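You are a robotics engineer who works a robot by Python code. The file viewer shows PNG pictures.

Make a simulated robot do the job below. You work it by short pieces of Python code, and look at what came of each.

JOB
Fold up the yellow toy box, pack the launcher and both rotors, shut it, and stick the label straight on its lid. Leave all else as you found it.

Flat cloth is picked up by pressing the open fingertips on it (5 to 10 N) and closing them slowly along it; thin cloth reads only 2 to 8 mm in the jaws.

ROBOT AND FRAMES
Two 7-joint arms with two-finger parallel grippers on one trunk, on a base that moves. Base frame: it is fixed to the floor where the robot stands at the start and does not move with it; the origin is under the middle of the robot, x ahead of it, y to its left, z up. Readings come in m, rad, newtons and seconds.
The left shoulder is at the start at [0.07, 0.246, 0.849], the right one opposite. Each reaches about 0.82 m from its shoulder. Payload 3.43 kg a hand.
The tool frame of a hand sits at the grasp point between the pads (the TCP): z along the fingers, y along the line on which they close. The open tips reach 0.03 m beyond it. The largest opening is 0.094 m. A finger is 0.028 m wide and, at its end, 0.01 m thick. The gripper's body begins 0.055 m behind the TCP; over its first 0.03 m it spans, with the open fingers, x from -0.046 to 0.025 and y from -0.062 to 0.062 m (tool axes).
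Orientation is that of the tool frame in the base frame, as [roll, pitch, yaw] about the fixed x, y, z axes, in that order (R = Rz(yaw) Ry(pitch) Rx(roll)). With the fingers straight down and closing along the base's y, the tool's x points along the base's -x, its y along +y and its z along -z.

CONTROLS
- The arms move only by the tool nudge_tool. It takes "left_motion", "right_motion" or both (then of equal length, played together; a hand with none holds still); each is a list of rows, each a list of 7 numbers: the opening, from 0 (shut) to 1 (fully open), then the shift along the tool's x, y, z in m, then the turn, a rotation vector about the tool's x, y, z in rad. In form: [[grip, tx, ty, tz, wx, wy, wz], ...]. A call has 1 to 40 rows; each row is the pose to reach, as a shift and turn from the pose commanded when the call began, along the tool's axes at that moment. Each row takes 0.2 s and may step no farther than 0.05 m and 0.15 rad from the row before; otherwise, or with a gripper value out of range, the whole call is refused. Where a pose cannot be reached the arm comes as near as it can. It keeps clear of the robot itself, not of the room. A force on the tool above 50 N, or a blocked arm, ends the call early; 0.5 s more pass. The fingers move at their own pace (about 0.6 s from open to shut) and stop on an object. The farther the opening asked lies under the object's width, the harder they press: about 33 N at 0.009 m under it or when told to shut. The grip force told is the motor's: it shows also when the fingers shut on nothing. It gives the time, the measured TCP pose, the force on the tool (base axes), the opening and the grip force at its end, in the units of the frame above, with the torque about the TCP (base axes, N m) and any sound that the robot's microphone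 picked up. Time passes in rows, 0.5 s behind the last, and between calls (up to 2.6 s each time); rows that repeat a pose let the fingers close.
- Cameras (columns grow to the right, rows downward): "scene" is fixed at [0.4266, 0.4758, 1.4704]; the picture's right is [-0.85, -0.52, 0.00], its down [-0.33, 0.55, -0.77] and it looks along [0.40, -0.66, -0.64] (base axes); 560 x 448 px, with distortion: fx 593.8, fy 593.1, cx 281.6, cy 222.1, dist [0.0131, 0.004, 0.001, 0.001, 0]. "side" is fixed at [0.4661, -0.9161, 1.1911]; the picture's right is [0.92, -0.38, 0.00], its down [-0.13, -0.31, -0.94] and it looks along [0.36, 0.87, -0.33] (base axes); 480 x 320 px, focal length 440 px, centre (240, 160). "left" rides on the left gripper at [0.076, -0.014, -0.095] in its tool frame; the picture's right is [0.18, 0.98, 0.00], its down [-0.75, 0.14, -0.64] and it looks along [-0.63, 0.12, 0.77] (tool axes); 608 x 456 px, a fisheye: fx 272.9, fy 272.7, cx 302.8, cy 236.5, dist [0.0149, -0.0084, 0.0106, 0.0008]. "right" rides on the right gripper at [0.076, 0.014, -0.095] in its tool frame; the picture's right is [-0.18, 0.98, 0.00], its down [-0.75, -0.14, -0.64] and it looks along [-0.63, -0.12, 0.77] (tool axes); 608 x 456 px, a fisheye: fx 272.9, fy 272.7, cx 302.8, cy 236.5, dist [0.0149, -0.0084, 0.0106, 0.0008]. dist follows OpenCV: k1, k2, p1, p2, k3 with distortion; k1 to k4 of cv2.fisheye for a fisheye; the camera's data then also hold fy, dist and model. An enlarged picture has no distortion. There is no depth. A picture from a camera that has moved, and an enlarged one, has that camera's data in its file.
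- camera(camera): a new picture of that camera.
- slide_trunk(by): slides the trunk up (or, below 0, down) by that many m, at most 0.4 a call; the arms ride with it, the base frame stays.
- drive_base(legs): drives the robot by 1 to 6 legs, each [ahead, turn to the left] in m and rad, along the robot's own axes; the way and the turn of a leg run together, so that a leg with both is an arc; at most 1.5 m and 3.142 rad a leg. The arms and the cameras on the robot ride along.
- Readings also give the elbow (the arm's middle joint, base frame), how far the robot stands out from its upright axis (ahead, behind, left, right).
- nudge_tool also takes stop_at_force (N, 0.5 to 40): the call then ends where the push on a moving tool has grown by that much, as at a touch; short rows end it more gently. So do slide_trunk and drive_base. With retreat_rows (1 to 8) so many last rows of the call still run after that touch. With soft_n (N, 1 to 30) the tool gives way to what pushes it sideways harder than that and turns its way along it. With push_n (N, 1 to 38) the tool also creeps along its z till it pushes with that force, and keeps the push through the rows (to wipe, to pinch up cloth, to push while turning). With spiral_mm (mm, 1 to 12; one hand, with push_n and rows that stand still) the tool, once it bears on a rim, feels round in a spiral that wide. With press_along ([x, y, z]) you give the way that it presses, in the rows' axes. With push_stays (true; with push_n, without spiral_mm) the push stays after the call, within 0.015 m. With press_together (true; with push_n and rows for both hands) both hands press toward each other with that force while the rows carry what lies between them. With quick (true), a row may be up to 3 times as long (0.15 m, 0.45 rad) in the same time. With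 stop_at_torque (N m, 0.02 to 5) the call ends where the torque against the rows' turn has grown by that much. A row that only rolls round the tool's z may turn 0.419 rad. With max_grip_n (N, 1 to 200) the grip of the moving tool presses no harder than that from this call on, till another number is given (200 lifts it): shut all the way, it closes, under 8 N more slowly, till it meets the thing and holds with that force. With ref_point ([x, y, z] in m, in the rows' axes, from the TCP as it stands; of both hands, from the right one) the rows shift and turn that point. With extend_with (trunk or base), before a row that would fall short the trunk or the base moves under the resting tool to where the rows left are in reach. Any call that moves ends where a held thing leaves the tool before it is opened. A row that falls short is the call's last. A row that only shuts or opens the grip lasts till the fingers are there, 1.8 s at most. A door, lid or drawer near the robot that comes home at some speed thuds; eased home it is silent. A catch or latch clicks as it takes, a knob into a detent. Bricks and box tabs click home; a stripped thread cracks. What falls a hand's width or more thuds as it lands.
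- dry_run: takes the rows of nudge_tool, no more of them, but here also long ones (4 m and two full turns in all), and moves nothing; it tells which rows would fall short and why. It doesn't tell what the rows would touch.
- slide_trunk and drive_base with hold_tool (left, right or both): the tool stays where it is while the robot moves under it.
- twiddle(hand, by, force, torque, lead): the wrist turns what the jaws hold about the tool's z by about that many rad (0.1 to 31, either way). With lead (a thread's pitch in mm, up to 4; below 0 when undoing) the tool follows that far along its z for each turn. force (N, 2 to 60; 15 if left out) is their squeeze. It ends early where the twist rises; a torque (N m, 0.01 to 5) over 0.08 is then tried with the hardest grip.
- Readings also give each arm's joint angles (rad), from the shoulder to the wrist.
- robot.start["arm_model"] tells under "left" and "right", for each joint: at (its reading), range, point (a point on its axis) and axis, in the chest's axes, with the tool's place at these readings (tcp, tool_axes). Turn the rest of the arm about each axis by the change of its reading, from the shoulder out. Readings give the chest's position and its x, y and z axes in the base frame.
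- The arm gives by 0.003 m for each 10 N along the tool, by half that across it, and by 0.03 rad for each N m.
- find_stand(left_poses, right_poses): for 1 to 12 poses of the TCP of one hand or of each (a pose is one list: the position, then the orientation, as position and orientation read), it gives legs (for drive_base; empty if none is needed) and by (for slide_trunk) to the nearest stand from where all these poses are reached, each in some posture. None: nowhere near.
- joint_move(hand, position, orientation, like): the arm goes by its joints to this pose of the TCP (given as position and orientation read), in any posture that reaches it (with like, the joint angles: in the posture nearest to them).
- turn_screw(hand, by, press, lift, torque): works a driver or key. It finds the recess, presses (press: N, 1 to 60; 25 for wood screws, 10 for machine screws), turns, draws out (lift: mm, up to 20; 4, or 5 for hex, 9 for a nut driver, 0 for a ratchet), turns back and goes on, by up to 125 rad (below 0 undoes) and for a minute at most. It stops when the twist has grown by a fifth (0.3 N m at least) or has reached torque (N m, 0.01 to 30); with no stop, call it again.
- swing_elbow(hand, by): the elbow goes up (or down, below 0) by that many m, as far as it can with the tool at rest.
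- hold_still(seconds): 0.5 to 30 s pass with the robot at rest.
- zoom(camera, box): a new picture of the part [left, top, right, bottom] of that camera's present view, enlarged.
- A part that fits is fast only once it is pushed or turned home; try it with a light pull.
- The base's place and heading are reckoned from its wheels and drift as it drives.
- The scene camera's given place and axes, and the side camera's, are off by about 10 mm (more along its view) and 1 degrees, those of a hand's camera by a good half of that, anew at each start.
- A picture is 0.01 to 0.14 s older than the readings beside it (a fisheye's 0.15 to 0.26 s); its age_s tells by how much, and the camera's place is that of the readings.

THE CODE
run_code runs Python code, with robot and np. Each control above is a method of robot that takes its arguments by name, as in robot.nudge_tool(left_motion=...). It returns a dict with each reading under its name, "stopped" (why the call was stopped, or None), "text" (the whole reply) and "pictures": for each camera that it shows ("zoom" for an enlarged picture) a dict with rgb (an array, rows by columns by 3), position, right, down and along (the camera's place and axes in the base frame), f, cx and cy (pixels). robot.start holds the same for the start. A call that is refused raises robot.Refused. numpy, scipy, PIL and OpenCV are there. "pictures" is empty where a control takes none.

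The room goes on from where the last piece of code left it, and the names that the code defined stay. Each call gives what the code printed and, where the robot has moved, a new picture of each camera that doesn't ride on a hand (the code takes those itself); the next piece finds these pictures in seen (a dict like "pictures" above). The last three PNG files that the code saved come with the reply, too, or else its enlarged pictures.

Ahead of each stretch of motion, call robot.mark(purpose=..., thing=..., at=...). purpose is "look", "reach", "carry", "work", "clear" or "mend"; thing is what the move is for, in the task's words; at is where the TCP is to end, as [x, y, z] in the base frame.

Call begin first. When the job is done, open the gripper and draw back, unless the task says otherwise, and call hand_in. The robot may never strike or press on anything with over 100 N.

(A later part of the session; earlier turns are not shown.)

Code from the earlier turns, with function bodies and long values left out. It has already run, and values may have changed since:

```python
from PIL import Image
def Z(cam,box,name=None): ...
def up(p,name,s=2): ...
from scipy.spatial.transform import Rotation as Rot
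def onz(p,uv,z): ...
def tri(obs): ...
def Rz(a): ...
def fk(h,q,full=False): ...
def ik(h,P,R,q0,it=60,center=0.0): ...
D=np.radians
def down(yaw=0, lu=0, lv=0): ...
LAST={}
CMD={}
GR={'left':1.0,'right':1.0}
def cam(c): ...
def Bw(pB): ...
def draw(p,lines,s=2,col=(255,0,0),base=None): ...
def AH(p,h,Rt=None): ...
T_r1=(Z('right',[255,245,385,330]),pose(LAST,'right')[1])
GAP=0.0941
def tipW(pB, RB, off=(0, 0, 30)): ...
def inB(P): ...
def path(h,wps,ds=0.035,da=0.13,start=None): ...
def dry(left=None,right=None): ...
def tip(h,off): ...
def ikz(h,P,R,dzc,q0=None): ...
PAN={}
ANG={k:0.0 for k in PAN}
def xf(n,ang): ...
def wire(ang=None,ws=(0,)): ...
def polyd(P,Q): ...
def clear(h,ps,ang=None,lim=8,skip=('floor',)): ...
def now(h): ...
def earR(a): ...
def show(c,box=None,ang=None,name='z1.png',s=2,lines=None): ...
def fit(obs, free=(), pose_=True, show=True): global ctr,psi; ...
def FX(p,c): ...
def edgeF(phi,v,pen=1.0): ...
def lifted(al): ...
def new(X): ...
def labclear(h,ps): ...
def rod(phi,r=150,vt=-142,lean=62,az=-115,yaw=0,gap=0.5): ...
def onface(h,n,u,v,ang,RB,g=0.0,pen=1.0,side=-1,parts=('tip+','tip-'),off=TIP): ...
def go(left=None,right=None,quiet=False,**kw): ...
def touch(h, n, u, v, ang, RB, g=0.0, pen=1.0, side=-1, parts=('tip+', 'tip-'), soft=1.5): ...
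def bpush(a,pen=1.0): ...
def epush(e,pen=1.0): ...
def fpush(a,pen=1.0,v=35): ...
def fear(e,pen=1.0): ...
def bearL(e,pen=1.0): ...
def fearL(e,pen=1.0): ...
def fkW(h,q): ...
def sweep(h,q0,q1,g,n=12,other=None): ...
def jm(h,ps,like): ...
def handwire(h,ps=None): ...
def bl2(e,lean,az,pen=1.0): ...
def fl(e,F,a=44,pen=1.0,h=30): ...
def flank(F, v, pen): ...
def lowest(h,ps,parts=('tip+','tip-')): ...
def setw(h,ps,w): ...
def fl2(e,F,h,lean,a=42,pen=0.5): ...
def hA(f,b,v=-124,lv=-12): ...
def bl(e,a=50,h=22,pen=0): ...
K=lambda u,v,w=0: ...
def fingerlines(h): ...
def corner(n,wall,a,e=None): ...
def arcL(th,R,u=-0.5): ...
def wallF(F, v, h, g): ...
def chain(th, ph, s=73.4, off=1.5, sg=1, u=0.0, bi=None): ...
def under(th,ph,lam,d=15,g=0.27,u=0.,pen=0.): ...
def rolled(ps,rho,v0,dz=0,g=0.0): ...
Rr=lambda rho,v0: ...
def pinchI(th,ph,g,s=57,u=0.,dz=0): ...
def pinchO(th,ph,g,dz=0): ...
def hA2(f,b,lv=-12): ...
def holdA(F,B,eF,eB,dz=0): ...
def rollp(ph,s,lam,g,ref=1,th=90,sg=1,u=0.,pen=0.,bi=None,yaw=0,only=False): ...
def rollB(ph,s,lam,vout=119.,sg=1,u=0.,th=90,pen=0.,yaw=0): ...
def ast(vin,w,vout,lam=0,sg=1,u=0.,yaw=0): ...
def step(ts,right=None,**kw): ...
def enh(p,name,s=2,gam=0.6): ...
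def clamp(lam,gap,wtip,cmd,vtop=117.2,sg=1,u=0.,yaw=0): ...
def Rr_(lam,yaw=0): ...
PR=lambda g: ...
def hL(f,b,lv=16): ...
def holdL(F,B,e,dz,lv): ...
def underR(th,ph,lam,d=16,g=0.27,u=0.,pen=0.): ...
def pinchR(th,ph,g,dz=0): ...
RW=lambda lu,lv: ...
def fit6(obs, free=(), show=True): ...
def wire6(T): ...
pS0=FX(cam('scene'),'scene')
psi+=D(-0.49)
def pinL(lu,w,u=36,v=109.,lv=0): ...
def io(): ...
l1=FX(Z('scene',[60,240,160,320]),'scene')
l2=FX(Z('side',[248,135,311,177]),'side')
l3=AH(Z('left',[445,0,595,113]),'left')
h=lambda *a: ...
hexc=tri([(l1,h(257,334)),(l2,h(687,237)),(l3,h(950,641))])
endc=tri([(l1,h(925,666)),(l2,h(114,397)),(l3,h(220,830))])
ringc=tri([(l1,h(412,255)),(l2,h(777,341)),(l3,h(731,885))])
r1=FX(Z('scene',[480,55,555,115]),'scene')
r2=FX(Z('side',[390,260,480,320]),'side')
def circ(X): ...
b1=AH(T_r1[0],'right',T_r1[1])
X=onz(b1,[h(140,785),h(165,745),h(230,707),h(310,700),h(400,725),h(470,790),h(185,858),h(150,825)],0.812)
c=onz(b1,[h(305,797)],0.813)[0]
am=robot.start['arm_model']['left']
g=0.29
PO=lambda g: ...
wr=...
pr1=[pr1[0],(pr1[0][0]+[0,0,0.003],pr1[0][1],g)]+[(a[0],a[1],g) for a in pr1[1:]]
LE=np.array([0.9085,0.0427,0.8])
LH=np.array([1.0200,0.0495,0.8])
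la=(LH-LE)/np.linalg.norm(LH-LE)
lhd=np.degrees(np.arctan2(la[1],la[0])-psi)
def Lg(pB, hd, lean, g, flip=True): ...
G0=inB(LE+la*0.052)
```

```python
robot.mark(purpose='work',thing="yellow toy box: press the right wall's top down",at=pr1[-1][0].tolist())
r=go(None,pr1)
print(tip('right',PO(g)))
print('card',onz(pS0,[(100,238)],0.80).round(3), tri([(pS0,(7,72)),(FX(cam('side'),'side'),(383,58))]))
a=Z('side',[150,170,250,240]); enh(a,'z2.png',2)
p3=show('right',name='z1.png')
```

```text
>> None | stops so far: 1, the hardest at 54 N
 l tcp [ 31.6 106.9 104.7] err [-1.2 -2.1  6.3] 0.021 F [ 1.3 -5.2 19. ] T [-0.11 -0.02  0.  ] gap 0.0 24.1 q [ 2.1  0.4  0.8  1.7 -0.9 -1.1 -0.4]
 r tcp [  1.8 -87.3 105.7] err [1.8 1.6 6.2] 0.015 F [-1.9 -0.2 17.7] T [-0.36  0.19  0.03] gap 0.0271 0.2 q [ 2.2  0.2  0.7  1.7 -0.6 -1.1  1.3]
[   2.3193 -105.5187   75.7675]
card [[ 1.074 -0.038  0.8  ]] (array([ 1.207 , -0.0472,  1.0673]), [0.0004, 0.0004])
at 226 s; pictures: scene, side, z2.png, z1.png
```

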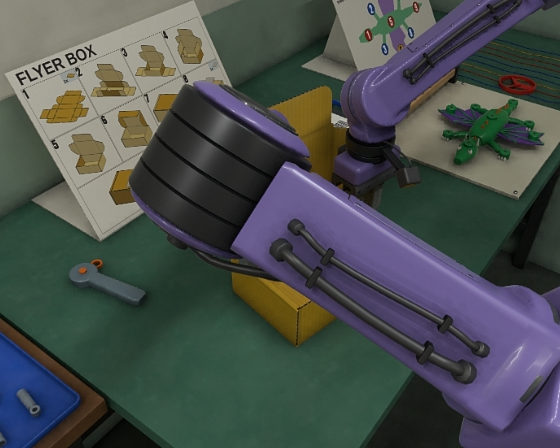

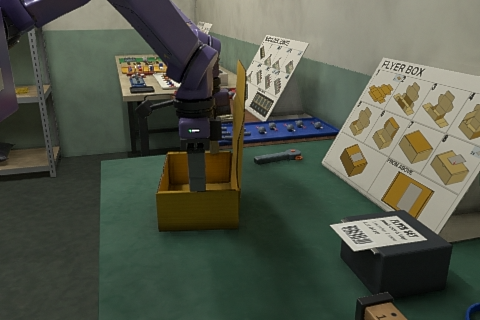

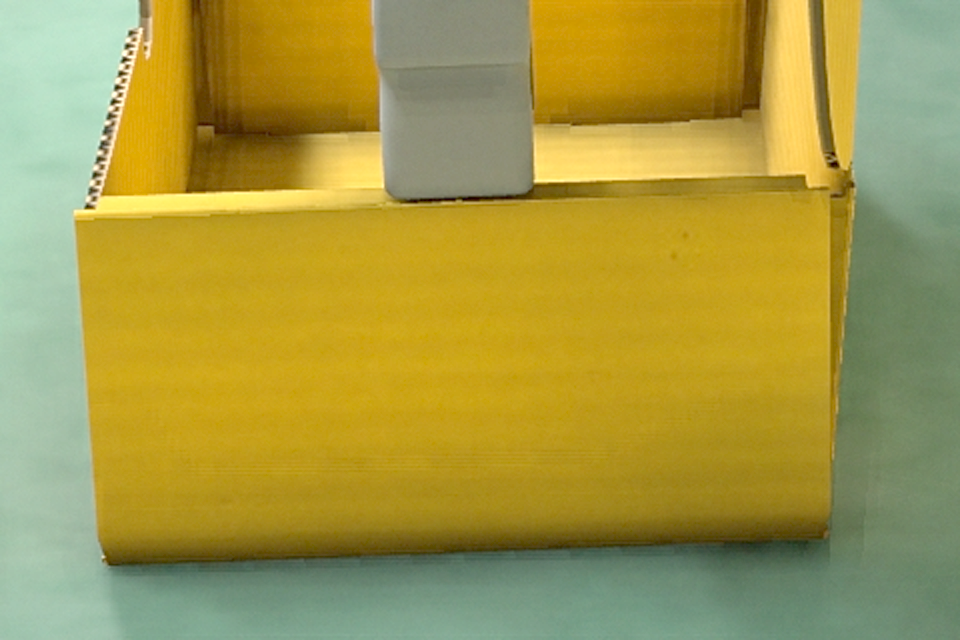

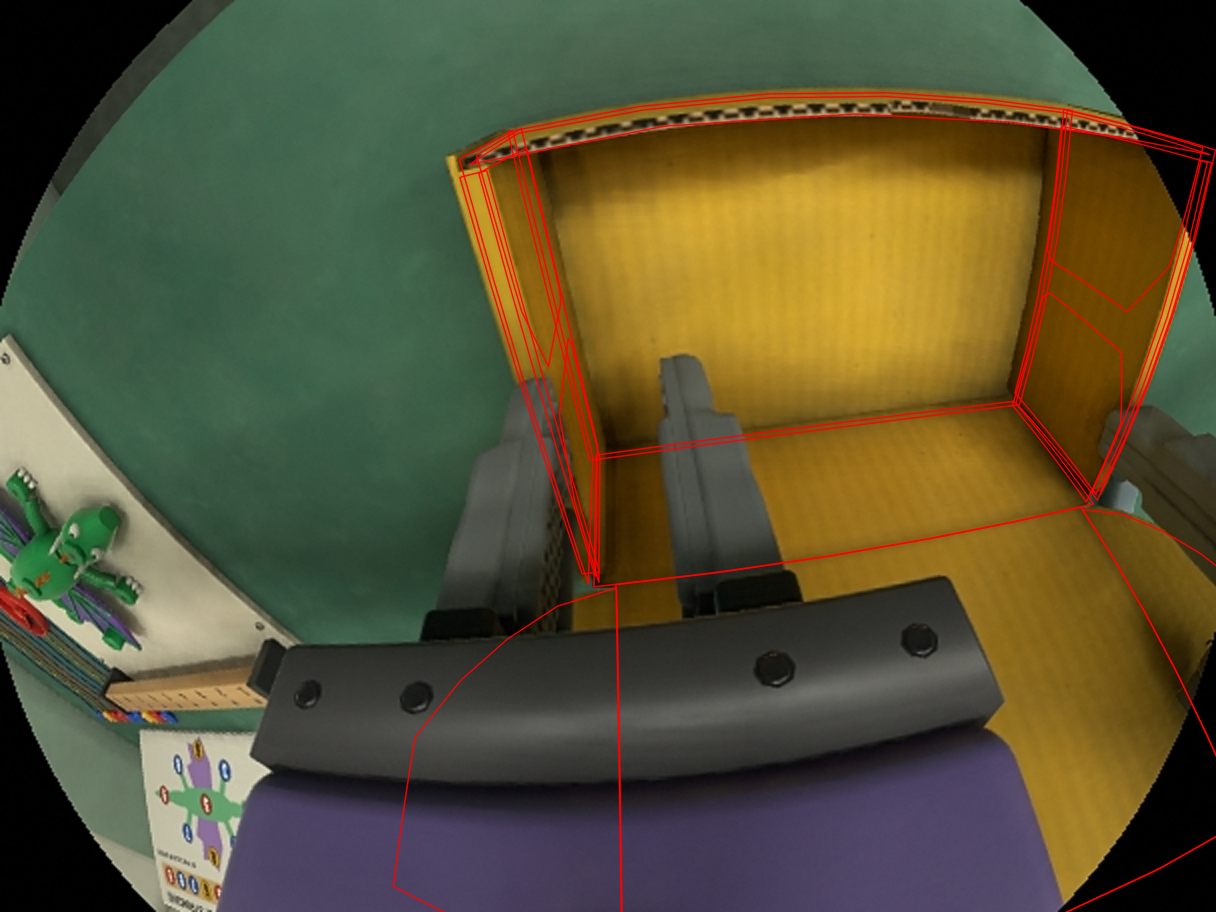

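```python
def ikS(h,P,R,st,q0,zc=1.142):
    Rc=Rz(st[2]); q,e=ik(h,Rc.T@(P-np.array([st[0],st[1],zc])),Rc.T@R,q0,center=0.05,it=90); 
    p,r_,pts,axs=fk(h,q,True); el=Rc@pts[3]+[st[0],st[1],zc]
    return q.round(2),round(float(e),4),el.round(2)
def rimG(c,az,flip,z=0.803,rr=0.0425,lean=0):
    # rim grasp at azimuth az (deg, base); closing direction radial; tool y points outward (flip: inward)
    n=np.array([np.cos(D(az)),np.sin(D(az)),0]); y=-n if flip else n; zt=np.array([0,0,-1.]); R=np.c_[np.cross(y,zt),y,zt]@Rot.from_rotvec([0,D(lean),0]).as_matrix()
    return np.array([c[0],c[1],z])+n*rr-R[:,2]*0.03,R
CB=(0.940,-0.637); CR=(0.600,-0.993); CP=Bw((5,-48,0))[:2]
for st in((0.185,-0.36,D(-70)),(0.18,-0.42,D(-75)),(0.175,-0.46,D(-96)),(0.175,-0.46,D(-60)),(0.17,-0.52,D(-55))):
    print('stand',np.round(st,2))
    q0=[1.9,0.3,0.8,1.5,-0.8,-1.1,0]
    for nm,c,azs in(('blue',CB,(106,226)),('red',CR,(3,123,243)),('box',CP,(71,116,161))):
        for az in azs:
            for fl in(0,1):
                P,R=rimG(c,az,fl); q,e,el=ikS('left',P,R,st,q0)
                if e<0.002 and abs(q[6])<2.6: print('  ',nm,az,fl,q,el)
```

```text
stand [ 0.18 -0.36 -1.22]
   blue 106 0 [ 2.12  0.96  0.06  1.1  -0.35 -1.09  1.36] [ 0.72 -0.41  1.2 ]
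   blue 106 1 [ 1.93  1.21  0.63  1.1  -0.79 -1.31 -1.54] [ 0.73 -0.36  1.16]
   blue 226 0 [ 1.6   1.07  1.09  0.93 -0.86 -1.44 -2.47] [ 0.72 -0.41  1.13]
   blue 226 1 [ 1.88  0.9   0.41  0.93 -0.44 -1.22  0.48] [ 0.71 -0.44  1.17]
   box 71 0 [ 2.19  0.84 -1.45  2.13 -1.91  1.01  0.84] [ 0.71 -0.39  1.24]
   box 71 1 [ 2.32  0.84 -1.52  2.13 -1.94  0.91 -2.26] [ 0.71 -0.38  1.26]
   box 116 0 [ 2.24  0.84 -1.49  2.23 -1.84  0.98  1.51] [ 0.71 -0.39  1.25]
   box 116 1 [ 2.29  0.84 -1.52  2.23 -1.85  0.95 -1.62] [ 0.71 -0.38  1.25]
   box 161 1 [ 2.31  0.79 -1.49  2.34 -1.76  0.9  -0.9 ] [ 0.7  -0.39  1.26]
stand [ 0.18 -0.42 -1.31]
   blue 106 0 [ 2.48  1.01 -0.47  1.29 -0.21 -0.92  1.12] [ 0.71 -0.46  1.24]
   blue 106 1 [ 2.19  1.68  0.68  1.29 -1.1  -1.53 -1.47] [ 0.72 -0.35  1.12]
   blue 226 0 [ 1.95  1.42  0.76  1.22 -0.96 -1.39 -2.48] [ 0.73 -0.41  1.14]
   blue 226 1 [ 2.26  1.31  0.29  1.22 -0.81 -1.27  0.58] [ 0.73 -0.43  1.17]
   red 3 0 [ 1.61  0.29  0.7   0.58 -0.39 -1.4   0.29] [ 0.57 -0.68  1.13]
   red 123 0 [ 1.94  0.06  0.1   1.09  0.12 -1.    2.23] [ 0.52 -0.69  1.22]
   red 123 1 [ 1.75  0.45  0.82  1.09 -0.72 -1.27 -0.45] [ 0.61 -0.66  1.17]
   box 71 0 [ 2.15  1.15 -1.61  1.91 -1.97  1.21  0.75] [ 0.72 -0.43  1.19]
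   box 71 1 [ 2.24  1.14 -1.67  1.91 -1.99  1.17 -2.38] [ 0.72 -0.42  1.2 ]
   box 116 0 [ 2.17  1.15 -1.63  2.   -1.92  1.21  1.42] [ 0.72 -0.42  1.19]
   box 116 1 [ 2.2   1.15 -1.65  2.   -1.93  1.2  -1.72] [ 0.72 -0.42  1.2 ]
   box 161 1 [ 2.22  1.09 -1.64  2.12 -1.87  1.15 -0.99] [ 0.72 -0.44  1.21]
stand [ 0.18 -0.46 -1.68]
   blue 226 0 [ 1.98  2.25  1.18  1.36 -1.26 -1.75 -2.52] [ 0.67 -0.44  1.07]
   blue 226 1 [ 2.43  0.97 -1.21  1.36  0.83 -0.92 -0.64] [ 0.66 -0.68  1.24]
   red 3 0 [ 2.24  1.09  0.26  1.45 -0.81 -1.11  0.48] [ 0.65 -0.71  1.21]
   red 3 1 [ 1.8   1.32  0.95  1.45 -1.06 -1.4  -2.49] [ 0.68 -0.68  1.15]
   red 123 1 [ 2.24  1.26  0.43  1.73 -1.1  -1.25 -0.22] [ 0.67 -0.68  1.18]
   red 243 0 [ 1.88  1.08  0.77  1.39 -0.95 -1.29 -1.39] [ 0.64 -0.73  1.17]
   red 243 1 [ 2.16  0.7   0.1   1.39 -0.42 -0.92  1.39] [ 0.57 -0.78  1.24]
   box 71 0 [ 2.02  1.92 -1.82  1.36 -1.95  1.64  0.72] [ 0.69 -0.47  1.09]
   box 71 1 [ 2.02  1.93 -1.82  1.35 -1.95  1.64 -2.42] [ 0.69 -0.47  1.09]
   box 116 1 [ 2.05  1.92 -1.85  1.46 -1.93  1.65 -1.74] [ 0.69 -0.47  1.09]
   box 161 1 [ 2.08  1.84 -1.85  1.62 -1.91  1.62 -1.03] [ 0.69 -0.49  1.1 ]
stand [ 0.18 -0.46 -1.05]
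   blue 106 0 [ 2.11  0.93  0.13  1.16 -0.42 -1.08  1.29] [ 0.71 -0.43  1.21]
   blue 106 1 [ 1.89  1.18  0.71  1.16 -0.83 -1.32 -1.61] [ 0.71 -0.38  1.16]
   blue 226 0 [ 1.6   1.06  1.13  1.05 -0.93 -1.44 -2.51] [ 0.71 -0.42  1.13]
   blue 226 1 [ 1.92  0.88  0.44  1.05 -0.53 -1.19  0.43] [ 0.71 -0.46  1.18]
   red 123 0 [ 1.81 -0.12  0.33  0.85 -0.03 -1.16  2.33] [ 0.53 -0.67  1.18]
   red 123 1 [ 1.63  0.13  0.96  0.85 -0.71 -1.38 -0.51] [ 0.58 -0.64  1.14]
   box 71 0 [ 2.48  0.87 -1.55  1.95  1.4  -0.82 -1.7 ] [ 0.68 -0.36  1.27]
   box 116 0 [ 2.1   0.85 -1.41  2.04 -1.94  1.08  1.52] [ 0.7  -0.41  1.22]
   box 116 1 [ 2.18  0.86 -1.45  2.04 -1.97  1.02 -1.6 ] [ 0.7  -0.4   1.23]
   box 161 1 [ 2.23  0.8  -1.45  2.16 -1.9   0.96 -0.87] [ 0.69 -0.41  1.25]
stand [ 0.17 -0.52 -0.96]
   blue 106 0 [ 2.11  0.95  0.17  1.17 -0.47 -1.09  1.25] [ 0.7  -0.44  1.21]
   blue 106 1 [ 1.88  1.18  0.73  1.17 -0.85 -1.32 -1.67] [ 0.7  -0.39  1.16]
   blue 226 0 [ 1.6   1.08  1.14  1.11 -0.96 -1.44 -2.55] [ 0.7  -0.43  1.13]
   blue 226 1 [ 1.95  0.89  0.44  1.11 -0.57 -1.17  0.39] [ 0.7  -0.47  1.19]
   red 3 0 [ 1.6   0.03  0.83  0.62 -0.52 -1.41  0.29] [ 0.57 -0.68  1.13]
   red 123 0 [ 1.94 -0.12  0.35  1.13 -0.1  -1.01  2.29] [ 0.53 -0.69  1.22]
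   red 123 1 [ 1.7   0.2   0.94  1.13 -0.79 -1.3  -0.45] [ 0.6  -0.65  1.16]
   box 71 0 [ 2.45  0.92 -1.52  1.8   1.33 -0.87 -1.64] [ 0.67 -0.37  1.26]
   box 116 0 [ 2.44  0.91 -1.55  1.9   1.43 -0.87 -0.99] [ 0.67 -0.38  1.26]
   box 161 1 [ 2.12  0.83 -1.4   2.03 -1.97  1.05 -0.86] [ 0.69 -0.43  1.23]
at 226 s; pictures: none, as the robot has not moved
```

```python
for st in((0.14,-0.73,D(-45)),(0.145,-0.70,D(-35))):
    print('stand',np.round(st,2))
    for hd,nm,c,azs in(('left','blue',CB,(106,226)),('right','red',CR,(3,123,243))):
        q0=[1.9,0.3,0.8,1.5,-0.8,-1.1,0 if hd=='left' else 1]
        for az in azs:
            for fl in(0,1):
                P,R=rimG(c,az,fl); q,e,el=ikS(hd,P,R,st,q0)
                print('  ',nm,az,fl,q,e,el,'cam az',np.degrees(np.arctan2(R[1,0],R[0,0])).round(0))
st=(0.218,-0.029,-0.254)
for hd in('left','right'):
    q0=[1.9,0.3,0.8,1.5,-0.8,-1.1,0 if hd=='left' else 1]
    for az in(71,116,161,206,251):
        for fl in(0,1):
            P,R=rimG(CP,az,fl,z=0.806); q,e,el=ikS(hd,P,R,st,q0)
            print(hd,az,fl,q,e,clear(hd,(P,R,0.25),lim=12))
a=Z('scene',[400,120,560,448]); up(a,'z1.png',2)
```

```text
stand [ 0.14 -0.73 -0.79]
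   blue 106 0 [ 2.02  1.12  0.34  0.99 -0.54 -1.23  0.96] 0.0 [ 0.64 -0.52  1.17] cam az -164.0
   blue 106 1 [ 1.84  1.24  0.73  0.99 -0.77 -1.35 -2.07] 0.0 [ 0.63 -0.5   1.15] cam az 16.0
   blue 226 0 [ 1.58  1.23  1.17  1.1  -0.97 -1.45 -2.87] 0.0 [ 0.64 -0.51  1.13] cam az -44.0
   blue 226 1 [ 2.01  1.05  0.4   1.1  -0.61 -1.2   0.09] 0.0 [ 0.64 -0.54  1.18] cam az 136.0
   red 3 0 [ 1.2  -0.4   1.17  0.03 -0.8  -1.74  1.77] 0.2153 [ 0.28 -1.02  1.04] cam az 93.0
   red 3 1 [ 1.26 -0.4   1.32  0.03 -0.96 -1.68 -1.34] 0.1979 [ 0.28 -1.03  1.06] cam az -87.0
   red 123 0 [ 1.52 -0.25  1.24  1.02 -1.   -1.51  0.34] 0.0 [ 0.28 -1.08  1.12] cam az -147.0
   red 123 1 [ 1.92 -0.4   0.61  1.05 -0.23 -1.08  3.  ] 0.0591 [ 0.28 -1.04  1.21] cam az 33.0
   red 243 0 [ 2.11 -0.4  -0.    1.2   0.75 -0.92  3.  ] 0.1781 [ 0.27 -1.05  1.25] cam az -27.0
   red 243 1 [ 1.59 -0.19  1.1   0.95 -0.85 -1.43  1.17] 0.0 [ 0.27 -1.09  1.13] cam az 153.0
stand [ 0.14 -0.7  -0.61]
   blue 106 0 [ 1.79  0.72  0.39  0.79 -0.27 -1.25  0.94] 0.0 [ 0.63 -0.52  1.16] cam az -164.0
   blue 106 1 [ 1.6   0.88  1.    0.78 -0.74 -1.43 -2.02] 0.0 [ 0.63 -0.49  1.13] cam az 16.0
   blue 226 0 [ 1.44  0.83  1.39  0.85 -0.99 -1.55 -2.83] 0.0 [ 0.63 -0.5   1.11] cam az -44.0
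   blue 226 1 [ 1.75  0.68  0.6   0.85 -0.47 -1.28  0.1 ] 0.0 [ 0.63 -0.54  1.16] cam az 136.0
   red 3 0 [ 1.68 -0.2   0.83  0.83 -0.56 -1.32  2.12] 0.0 [ 0.34 -1.04  1.15] cam az 93.0
   red 3 1 [ 1.5  -0.1   1.23  0.83 -0.95 -1.53 -0.88] 0.0 [ 0.33 -1.06  1.11] cam az -87.0
   red 123 0 [ 1.68  0.05  1.07  1.32 -0.95 -1.33  0.37] 0.0 [ 0.31 -1.1   1.16] cam az -147.0
   red 123 1 [ 2.09 -0.4   0.4   1.32 -0.01 -0.87  2.9 ] 0.0019 [ 0.33 -0.98  1.25] cam az 33.0
   red 243 0 [ 1.53  0.22  1.27  1.26 -1.07 -1.5  -1.81] 0.0 [ 0.28 -1.14  1.12] cam az -27.0
   red 243 1 [ 1.77  0.09  0.9   1.26 -0.79 -1.22  1.17] 0.0 [ 0.3  -1.11  1.18] cam az 153.0
left 71 0 [ 1.94  0.05  0.75  1.49 -0.72 -1.03  1.26] 0.0 {'tip+:table': 6.2}
left 71 1 [ 1.66  0.25  1.14  1.48 -1.05 -1.38 -1.64] 0.0 {'cam:lid': 0.0, 'tip+:table': 6.2}
left 116 0 [ 2.08 -0.08  0.62  1.59 -0.57 -0.85  1.98] 0.0 {'tip+:table': 6.2}
left 116 1 [ 1.76  0.21  1.02  1.6  -1.02 -1.26 -0.81] 0.0 {'tip+:table': 6.2}
left 161 0 [ 2.2  -0.32  0.5   1.58 -0.2  -0.74  2.56] 0.0 {'fin+:F': 6.8, 'tip+:table': 6.2}
left 161 1 [ 1.82  0.1   0.97  1.58 -0.96 -1.19 -0.  ] 0.0 {'fin-:F': 6.8, 'tip+:table': 6.2}
left 206 0 [ 1.52  0.12  1.3   1.44 -1.14 -1.54 -2.22] 0.0 {'tip+:eFR': 4.1, 'fin+:eFR': 0.0, 'cam:wR': 8.9, 'tip+:oR': 7.4, 'fin+:oR': 1.8, 'fin+:bR': 0.1, 'tip+:iR': 0.9, 'fin+:iR': 0.0, 'tip+:table': 6.2}
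left 206 1 [ 1.81 -0.02  0.95  1.44 -0.87 -1.18  0.74] 0.0 {'tip-:eFR': 4.1, 'fin-:eFR': 0.0, 'tip-:oR': 7.4, 'fin-:oR': 1.8, 'fin-:bR': 0.1, 'tip-:iR': 0.9, 'fin-:iR': 0.0, 'tip+:table': 6.2}
left 251 0 [ 1.58  0.01  1.21  1.26 -1.03 -1.46 -1.57] 0.0 {'cam:lid': 0.0, 'tip+:eFR': 0.0, 'fin+:eFR': 0.0, 'tip+:eBR': 0.0, 'fin+:eBR': 0.0, 'cam:wR': 7.4, 'tip+:oR': 0.0, 'fin+:oR': 0.0, 'fin+:bR': 0.1, 'tip+:iR': 0.0, 'fin+:iR': 0.1, 'tip+:table': 6.2}
left 251 1 [ 1.8  -0.12  0.91  1.26 -0.75 -1.2   1.41] 0.0 {'tip-:eFR': 0.0, 'fin-:eFR': 0.0, 'tip-:eBR': 0.0, 'fin-:eBR': 0.0, 'tip-:oR': 0.0, 'fin-:oR': 0.0, 'fin-:bR': 0.1, 'tip-:iR': 0.0, 'fin-:iR': 0.1, 'tip+:table': 6.2}
right 71 0 [ 1.83  0.03  0.89  1.39 -0.81 -1.16  1.53] 0.0 {'tip+:table': 6.2}
right 71 1 [ 1.58  0.17  1.23  1.39 -1.08 -1.47 -1.43] 0.0 {'cam:lid': 0.0, 'tip+:table': 6.2}
right 116 0 [ 1.81  0.13  0.96  1.56 -0.95 -1.19  0.89] 0.0 {'tip+:table': 6.2}
right 116 1 [ 2.28 -0.4   0.3   1.57  0.34 -0.71  3.  ] 0.04 {'cam:lid': 11.5, 'tip+:table': 6.2}
right 161 0 [ 1.79  0.26  1.    1.69 -1.05 -1.23  0.16] 0.0 {'fin+:F': 6.8, 'tip+:table': 6.2}
right 161 1 [ 2.25 -0.29  0.43  1.69 -0.14 -0.65  2.57] 0.0 {'fin-:F': 6.8, 'tip+:table': 6.2}
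right 206 0 [ 1.73  0.38  1.06  1.71 -1.11 -1.31 -0.64] 0.0 {'tip+:eFR': 4.1, 'fin+:eFR': 0.0, 'tip+:oR': 7.4, 'fin+:oR': 1.8, 'fin+:bR': 0.1, 'tip+:iR': 0.9, 'fin+:iR': 0.0, 'tip+:table': 6.2}
right 206 1 [ 2.12  0.03  0.59  1.72 -0.66 -0.8   2.12] 0.0 {'tip-:eFR': 4.1, 'fin-:eFR': 0.0, 'tip-:oR': 7.4, 'fin-:oR': 1.8, 'fin-:bR': 0.1, 'tip-:iR': 0.9, 'fin-:iR': 0.0, 'tip+:table': 6.2}
right 251 0 [ 1.64  0.43  1.17  1.62 -1.12 -1.41 -1.49] 0.0 {'cam:lid': 0.0, 'tip+:eFR': 0.0, 'fin+:eFR': 0.0, 'tip+:eBR': 0.0, 'fin+:eBR': 0.0, 'cam:wR': 0.0, 'tip+:oR': 0.0, 'fin+:oR': 0.0, 'fin+:bR': 0.1, 'tip+:iR': 0.0, 'fin+:iR': 0.1, 'tip+:table': 6.2}
right 251 1 [ 1.95  0.22  0.76  1.62 -0.86 -1.04  1.44] 0.0 {'tip-:eFR': 0.0, 'fin-:eFR': 0.0, 'tip-:eBR': 0.0, 'fin-:eBR': 0.0, 'tip-:oR': 0.0, 'fin-:oR': 0.0, 'fin-:bR': 0.1, 'tip-:iR': 0.0, 'fin-:iR': 0.1, 'tip+:table': 6.2}
at 226 s; pictures: z1.png
```

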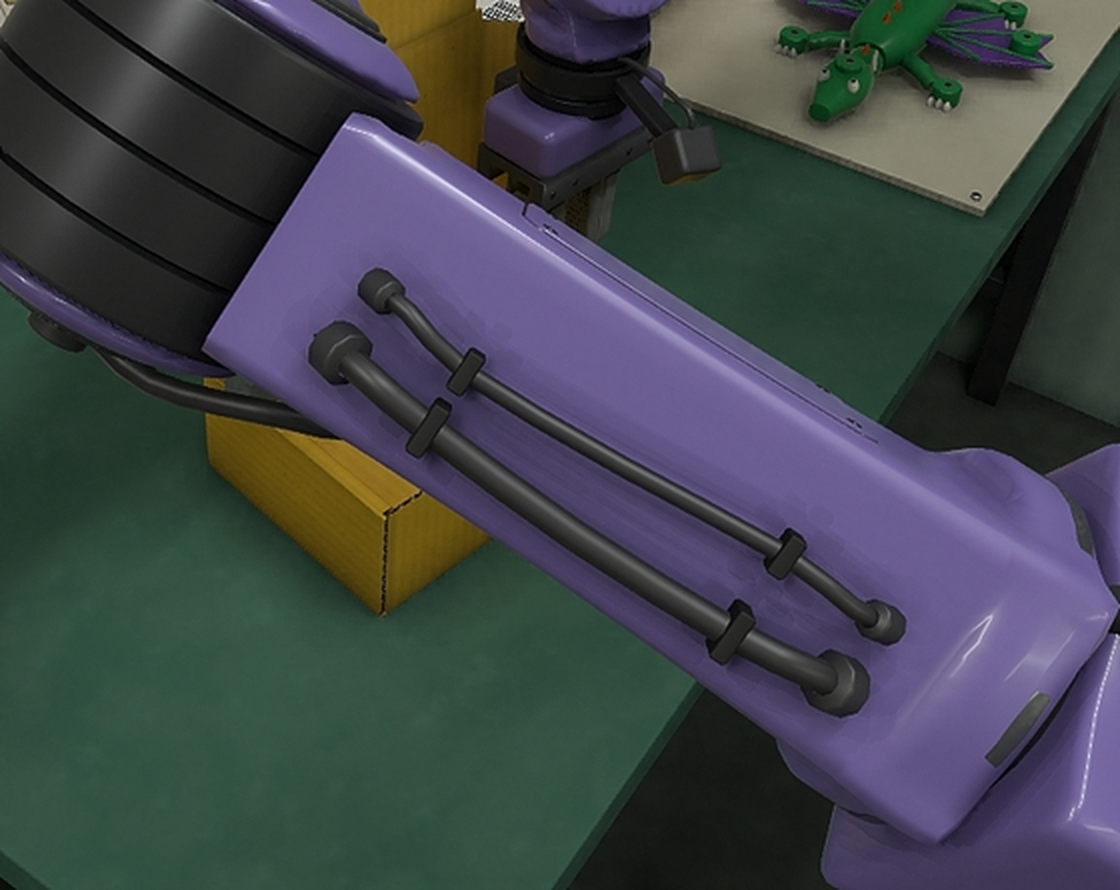

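```python
from scipy.interpolate import PchipInterpolator as PCH
from scipy.spatial.transform import Slerp
def flow(h,wps,n=None,ds=0.042,da=0.135,start=None,ease=(0.5,0.5)):
    cur=start or (*CMD[h],GR[h]); K_=[cur]+[(np.array(w[0],float),w[1],w[2]) for w in wps]
    d=[max(np.linalg.norm(b[0]-a[0])/(w[3] if len(w)>3 else ds),Rot.from_matrix(a[1].T@b[1]).magnitude()/da,1e-3) for a,b,w in zip(K_,K_[1:],wps)]
    s=np.r_[0,np.cumsum(d)]; P=PCH(s,np.array([k[0] for k in K_])); S=Slerp(s,Rot.from_matrix([k[1] for k in K_])); G=np.array([k[2] for k in K_])
    m=n or int(np.ceil(s[-1]+1))
    while True:
        w=np.ones(m); w[0]=ease[0]; w[-1]=ease[1]; t=np.minimum(np.cumsum(w)/w.sum()*s[-1],s[-1])
        out=[(P(x),S(x).as_matrix(),float(np.interp(x,s,G))) for x in t]
        q=[cur]+out
        if max(np.linalg.norm(a[0]-b[0]) for a,b in zip(q,q[1:]))<0.049 or n: return out
        m+=1
def both(wl,wr,**k):
    n=max(len(flow('left',wl,**k)),len(flow('right',wr,**k))); return flow('left',wl,n,**k),flow('right',wr,n,**k)
def RF(p,camaz,st=None):
    st=LAST['robot x, y, heading'] if st is None else st
    return np.array([st[0],st[1],0])+Rz(st[2])@np.array(p,float),Rz(st[2]+D(camaz-180))@np.diag([-1.,1,-1])
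wr=[(*tipW((0,-107,90),down(0),PO(0.29)),0.29,0.015),(*tipW((-40,-140,135),down(12)),0.29),(*RF((0.37,-0.24,1.02),-125),0.29)]
wl=[(*tipW((32,110,92),RW(-7,0)),0.0,0.018),(*tipW((22,175,105),down(-98,-6,0)),0.2),(*tipW((50,255,105),down(-122,-6,0)),0.45),Lg(G0+[-35,0,85],lhd,12,0.55),Lg(G0+[-8,-3,52],lhd,12,0.55)+(0.025,)]
pl,pr=both(wl,wr)
for a,b in zip(pl,pr): print(inB(a[0]).round(0),clear('left',a,lim=20),inB(b[0]).round(0),clear('right',b,lim=20))
dry(pl,pr)
```

```text
[ 30. 108. 108.] {'body:lid': 0.6, 'body:tuck': 7.7, 'tip+:eBL': 9.4, 'tip-:eBL': 9.4, 'body:wL': 0.6, 'tip+:oL': 6.1, 'tip-:oL': 5.0, 'tip+:bL': 4.4, 'tip-:bL': 3.3, 'tip+:iL': 5.9, 'tip-:iL': 4.8} [ -0. -89. 104.] {'tip-:eFR': 14.1, 'tip-:eBR': 13.2, 'tip-:oR': 1.4, 'tip-:bR': 0.0, 'tip-:iR': 1.2}
[ 28. 111. 123.] {'body:lid': 4.3, 'body:tuck': 9.2, 'body:wL': 3.9, 'tip-:oL': 19.5, 'tip+:bL': 19.2, 'tip-:bL': 17.9, 'tip-:iL': 19.3} [ -0. -89. 115.] {'tip-:oR': 12.4, 'tip-:bR': 10.7, 'tip-:iR': 12.2}
[ 21. 152. 133.] {'body:wL': 11.9} [ -4. -94. 130.] {}
[ 20. 189. 135.] {'body:wL': 19.2} [ -22. -116.  149.] {}
[ 25. 220. 135.] {} [ -40. -140.  165.] {}
[ 36. 245. 135.] {} [ -51. -157.  174.] {}
[ 51. 256. 135.] {} [ -61. -174.  184.] {}
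[ 70. 258. 133.] {} [ -71. -191.  192.] {}
[ 91. 256. 129.] {} [ -80. -207.  200.] {}
[113. 253. 124.] {} [ -89. -223.  206.] {}
[134. 249. 117.] {} [ -95. -238.  211.] {}
[152. 247. 109.] {} [-101. -252.  215.] {}
[167. 245.  90.] {} [-105. -265.  217.] {}
[174. 244.  79.] {} [-106. -272.  217.] {}
DRY 14 every row is in reach
at 226 s; pictures: scene, side
```

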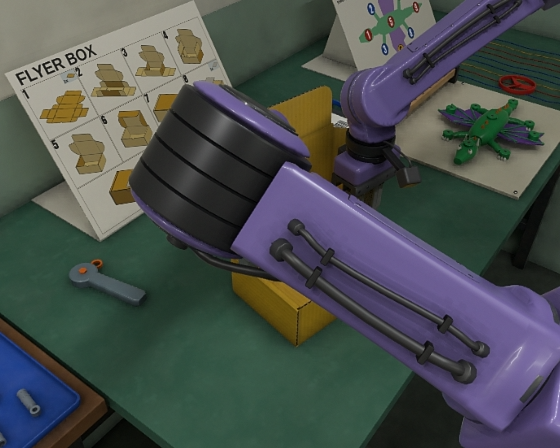

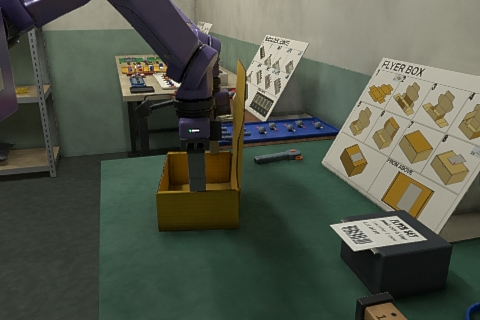

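```python
robot.mark(purpose='reach',thing='launcher',at=Lg(G0+[0,0,9],lhd,12,0.55)[0].tolist())
r=go(pl,pr)
def circ3(c,r_,z): t=np.linspace(0,2*np.pi,40); return np.c_[c[0]+r_*np.cos(t),c[1]+r_*np.sin(t),np.full(40,z)]
def lwire(E,H,z=0.818):
    a=(H-E)[:2]/np.linalg.norm((H-E)[:2]); n=np.array([-a[1],a[0]]); pts=[E[:2]+0.012*n+0.09*a,E[:2]+0.012*n,E[:2]-0.012*n,E[:2]-0.012*n+0.09*a]
    L=np.vstack([np.linspace(p,q,10) for p,q in zip(pts,pts[1:])]); return [np.c_[L,np.full(len(L),z)],circ3(H,0.022,z),circ3(H[:2]-0.03*n,0.0095,z-0.007)]
p4=show('left',name='z3.png',lines=lwire(LE,LH)); p2=show('side',[130,40,340,250],name='z2.png',lines=wire()+lwire(LE,LH)); p1=show('scene',[200,80,420,360],name='z1.png')
```

```text
>> None | stops so far: 1, the hardest at 54 N
 l tcp [174.  243.3  74.1] err [ 0.  -0.8 -4.4] 0.011 F [ 0.1  0.3 -0.3] T [-0.    0.03  0.  ] gap 0.0523 0.0 q [ 1.7  0.4  1.   1.  -1.  -1.3 -2. ]
 r tcp [-106.4 -272.7  215. ] err [-0.2 -0.8 -2.2] 0.002 F [-0.1  0.6  0.3] T [-0.01 -0.    0.01] gap 0.0271 0.1 q [ 2.7  1.1  0.6  2.3 -0.7 -1.6  0.5]
at 230 s; pictures: scene, side, z3.png, z2.png, z1.png
```

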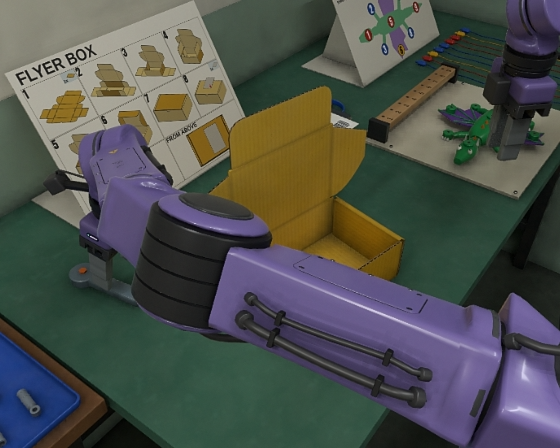

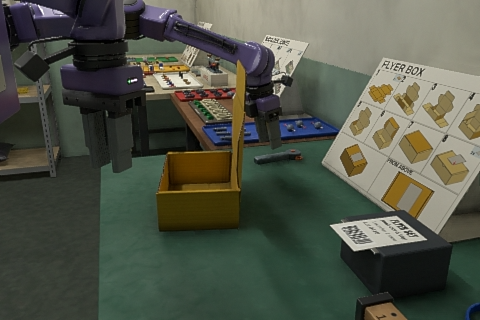

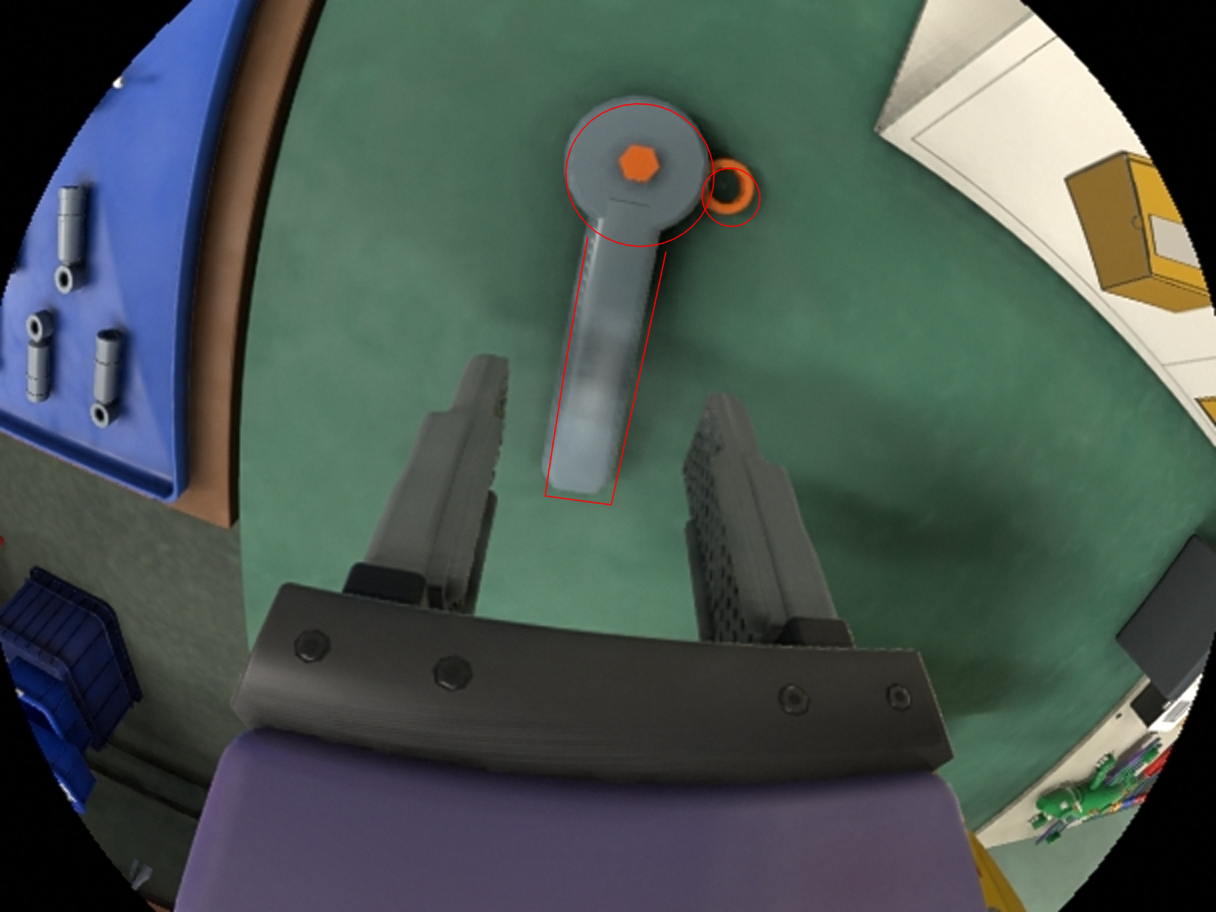

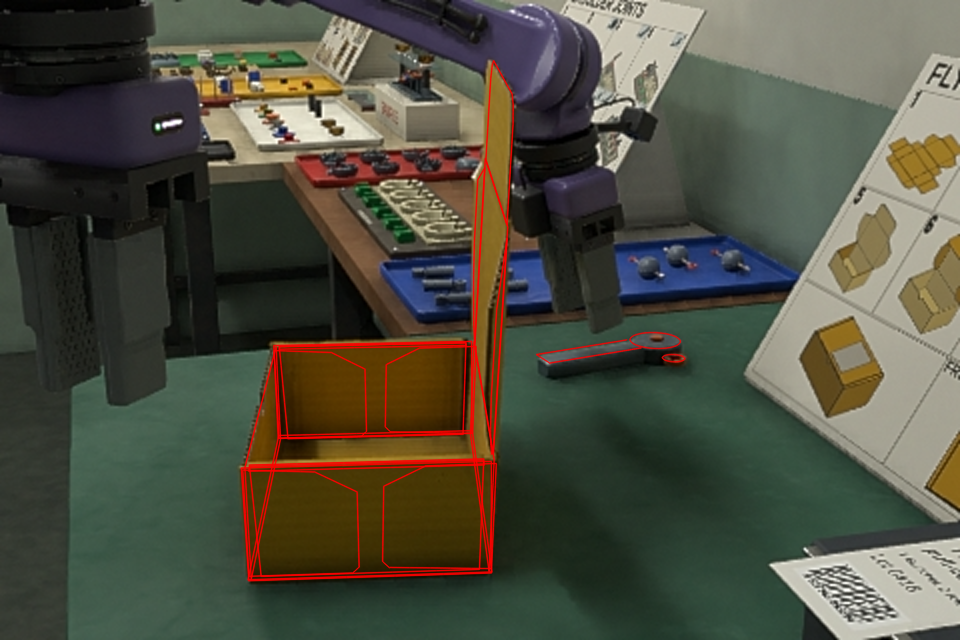

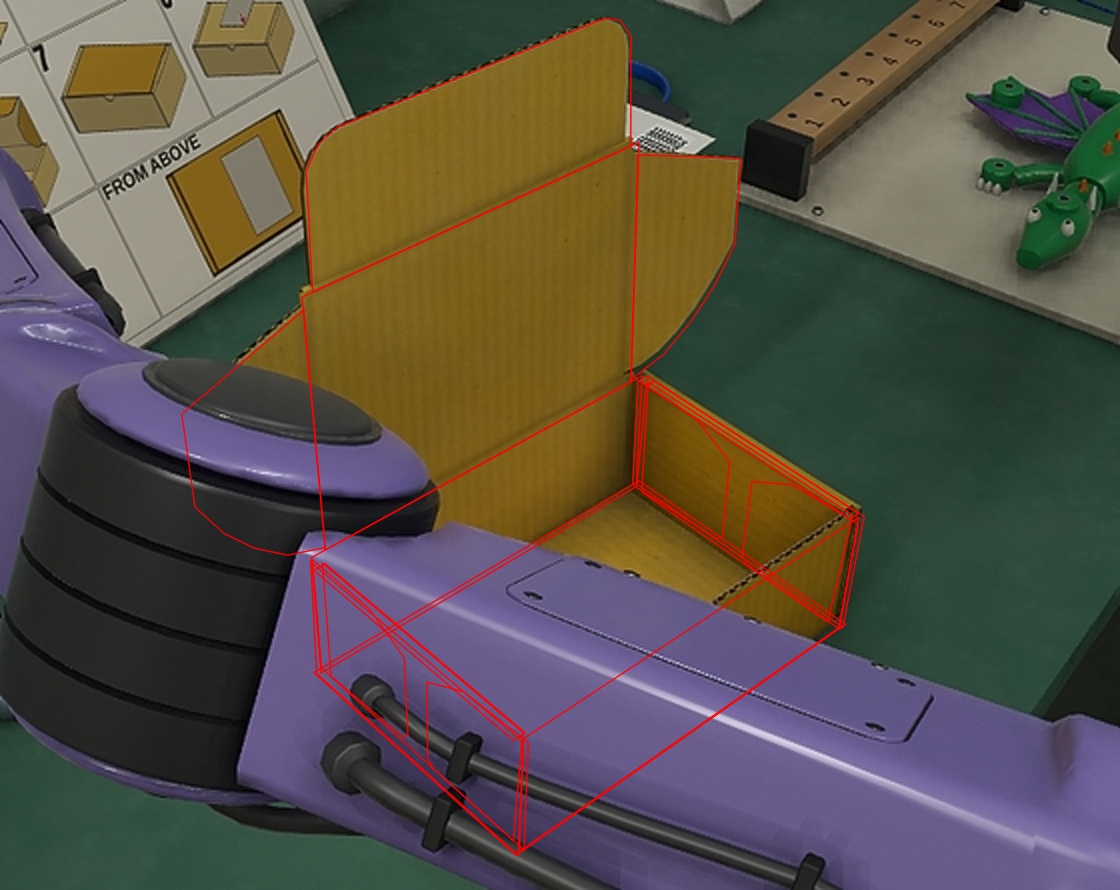

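```python
LE=LE+[0.003,0.001,0]; LH=LH+[0.003,0.001,0]; G0=inB(LE+la*0.052)
pl=flow('left',[Lg(G0+[-3,-1,24],lhd,12,0.5),Lg(G0+[0,0,10.8],lhd,12,0.45)+(0.012,)],ds=0.02,ease=(0.7,0.5))
a=pl[-1]; pl+=[(a[0],a[1],0.13)]*2
r=go(pl); print(tip('left',(0,0,30)))
TG=now('left')
p4=show('left',name='z3.png',lines=lwire(LE,LH))
```

```text
>> None | stops so far: 1, the hardest at 54 N
 l tcp [185.4 248.4  32.2] err [ 0.9 -0.6 -5.1] 0.011 F [-0.1  0.5  0.2] T [ 0.02 -0.03 -0.02] gap 0.0231 33.6 q [ 1.6  0.4  1.   0.8 -0.9 -1.2 -2.1]
 r tcp [-106.3 -272.4  214.9] err [-0.  -0.6 -2.3] 0.002 F [ 0.7 -0.5 -0.2] T [-0.01 -0.01  0.01] gap 0.0271 0.2 q [ 2.7  1.1  0.6  2.3 -0.7 -1.6  0.5]
[191.2282 250.3605   2.8359]
at 232 s; pictures: scene, side, z3.png
```

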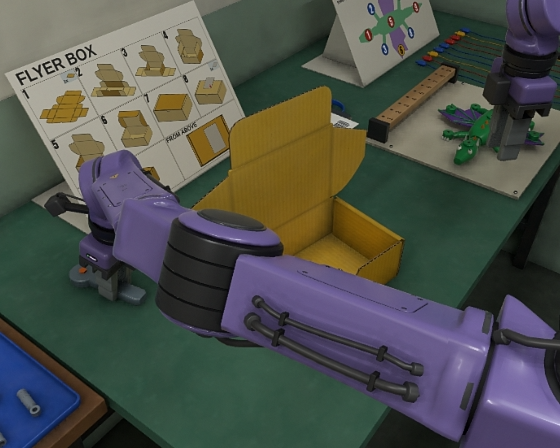

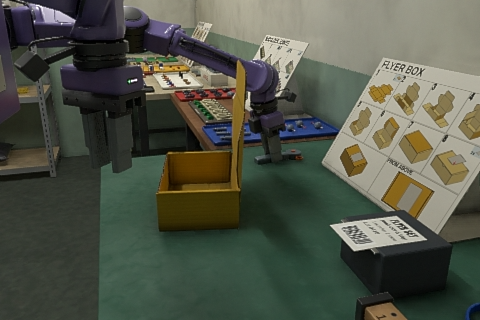

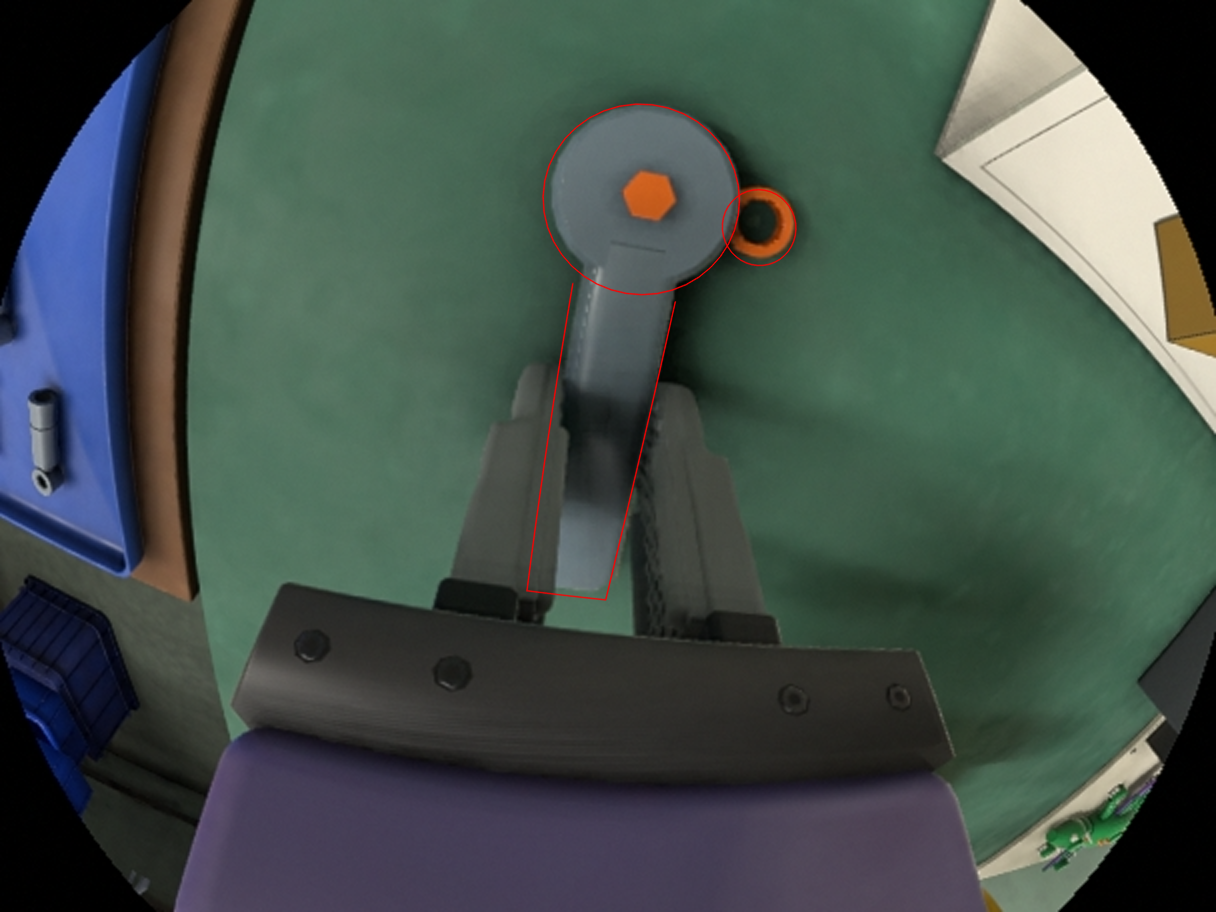

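```python
LW=np.vstack(lwire(LE,LH,0.818)+lwire(LE,LH,0.807)+lwire(LE,LH,0.800)[:2]); LT=(LW-TG[0])@TG[1]
def objclear(XT,ps,lim=12,skip=('floor',)):
    X=inB(ps[0]+XT@ps[1].T); out={}
    for n in PAN:
        if n in skip: continue
        R,t=xf(n,ANG); L=(X-t)@R
        d=np.hypot(polyd(PAN[n][3],L[:,:2]),np.maximum(np.abs(L[:,2]+1.5)-1.5,0)).min()
        if d<lim: out[n]=round(float(d),1)
    return out,round(float(X[:,2].min()),1)
g=0.13; PL=np.array([-11,28,0.])
wl=[Lg(G0+[-4,0,35],lhd,12,g)+(0.025,),Lg((130,254,85),lhd+2,12,g),Lg((30,248,108),28,12,g),Lg((-30,170,112),33,12,g),Lg((-24,70,110),35,12,g),Lg(PL+[0,1,92],35,12,g)+(0.025,),Lg(PL+[0,0,30],35,12,g)+(0.03,),Lg(PL+[0,0,8.5],35,12,g)+(0.012,)]
pl=flow('left',wl)
for a in pl: print(inB(a[0]).round(0),clear('left',a,lim=12),objclear(LT,a))
dry(pl)
```

```text
[183. 249.  49.] {} ({}, 13.8)
[172. 249.  76.] {} ({}, 41.2)
[138. 251. 107.] {} ({}, 71.9)
[100. 252. 123.] {} ({}, 87.5)
[ 58. 251. 133.] {} ({}, 97.5)
[ 19. 243. 138.] {} ({}, 102.5)
[-12. 214. 140.] {} ({}, 104.8)
[-33. 175. 141.] {} ({}, 106.0)
[-37. 136. 141.] {} ({}, 105.9)
[-34.  91. 140.] {} ({}, 105.0)
[-26.  57. 138.] {} ({}, 103.0)
[-18.  31. 129.] {} ({}, 93.8)
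[-16.  25. 112.] {} ({'F': 10.9, 'lid': 11.5}, 76.8)
[-16.  25.  78.] {} ({'F': 9.8, 'B': 10.1}, 42.3)
[-16.  24.  54.] {} ({'F': 10.0, 'B': 9.2}, 18.8)
[-16.  24.  41.] {'tip+:table': 11.8} ({'F': 10.1, 'B': 8.6}, 5.8)
[-16.  24.  38.] {'tip+:table': 8.6} ({'F': 10.1, 'B': 8.5}, 2.6)
DRY 17 every row is in reach
at 232 s; pictures: scene, side
```

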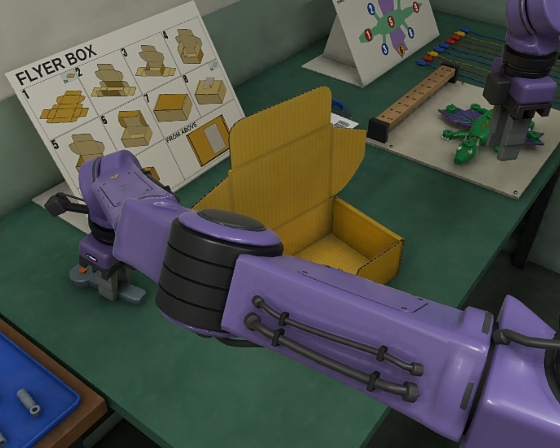

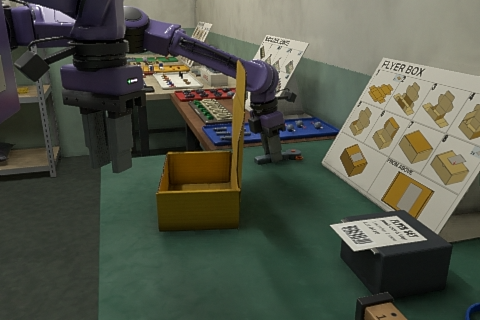

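```python
robot.mark(purpose='carry',thing='launcher into the yellow toy box',at=pl[-1][0].tolist())
pl=flow('left',wl[:5]+[Lg(PL+[0,0,92],35,12,g)+(0.025,)])
r=go(pl); n_=now('left'); print(objclear(LT,n_,lim=30))
p4=show('left',name='z3.png',lines=wire()+[n_[0]+LT[:110]@n_[1].T]); p2=show('side',[130,40,340,250],name='z2.png')
```

```text
>> None | stops so far: 1, the hardest at 54 N
 l tcp [-15.   25.  118.1] err [ 1.1  0.6 -3.2] 0.01 F [ 0.3 -0.1 -0.1] T [-0.02 -0.01  0.  ] gap 0.0231 33.0 q [ 2.1  0.3  0.9  1.8 -1.  -1.3 -0.9]
 r tcp [-106.6 -272.3  215.3] err [-0.4 -0.5 -1.9] 0.002 F [ 1.1 -1.2  0.7] T [ 0.02 -0.02  0.01] gap 0.0271 0.1 q [ 2.7  1.1  0.6  2.3 -0.7 -1.6  0.5]
({'F': 15.5, 'B': 14.3, 'lid': 10.8, 'eBL': 25.9, 'oL': 27.4, 'bL': 22.1, 'iL': 21.4}, 82.8)
at 235 s; pictures: scene, side, z3.png, z2.png
```

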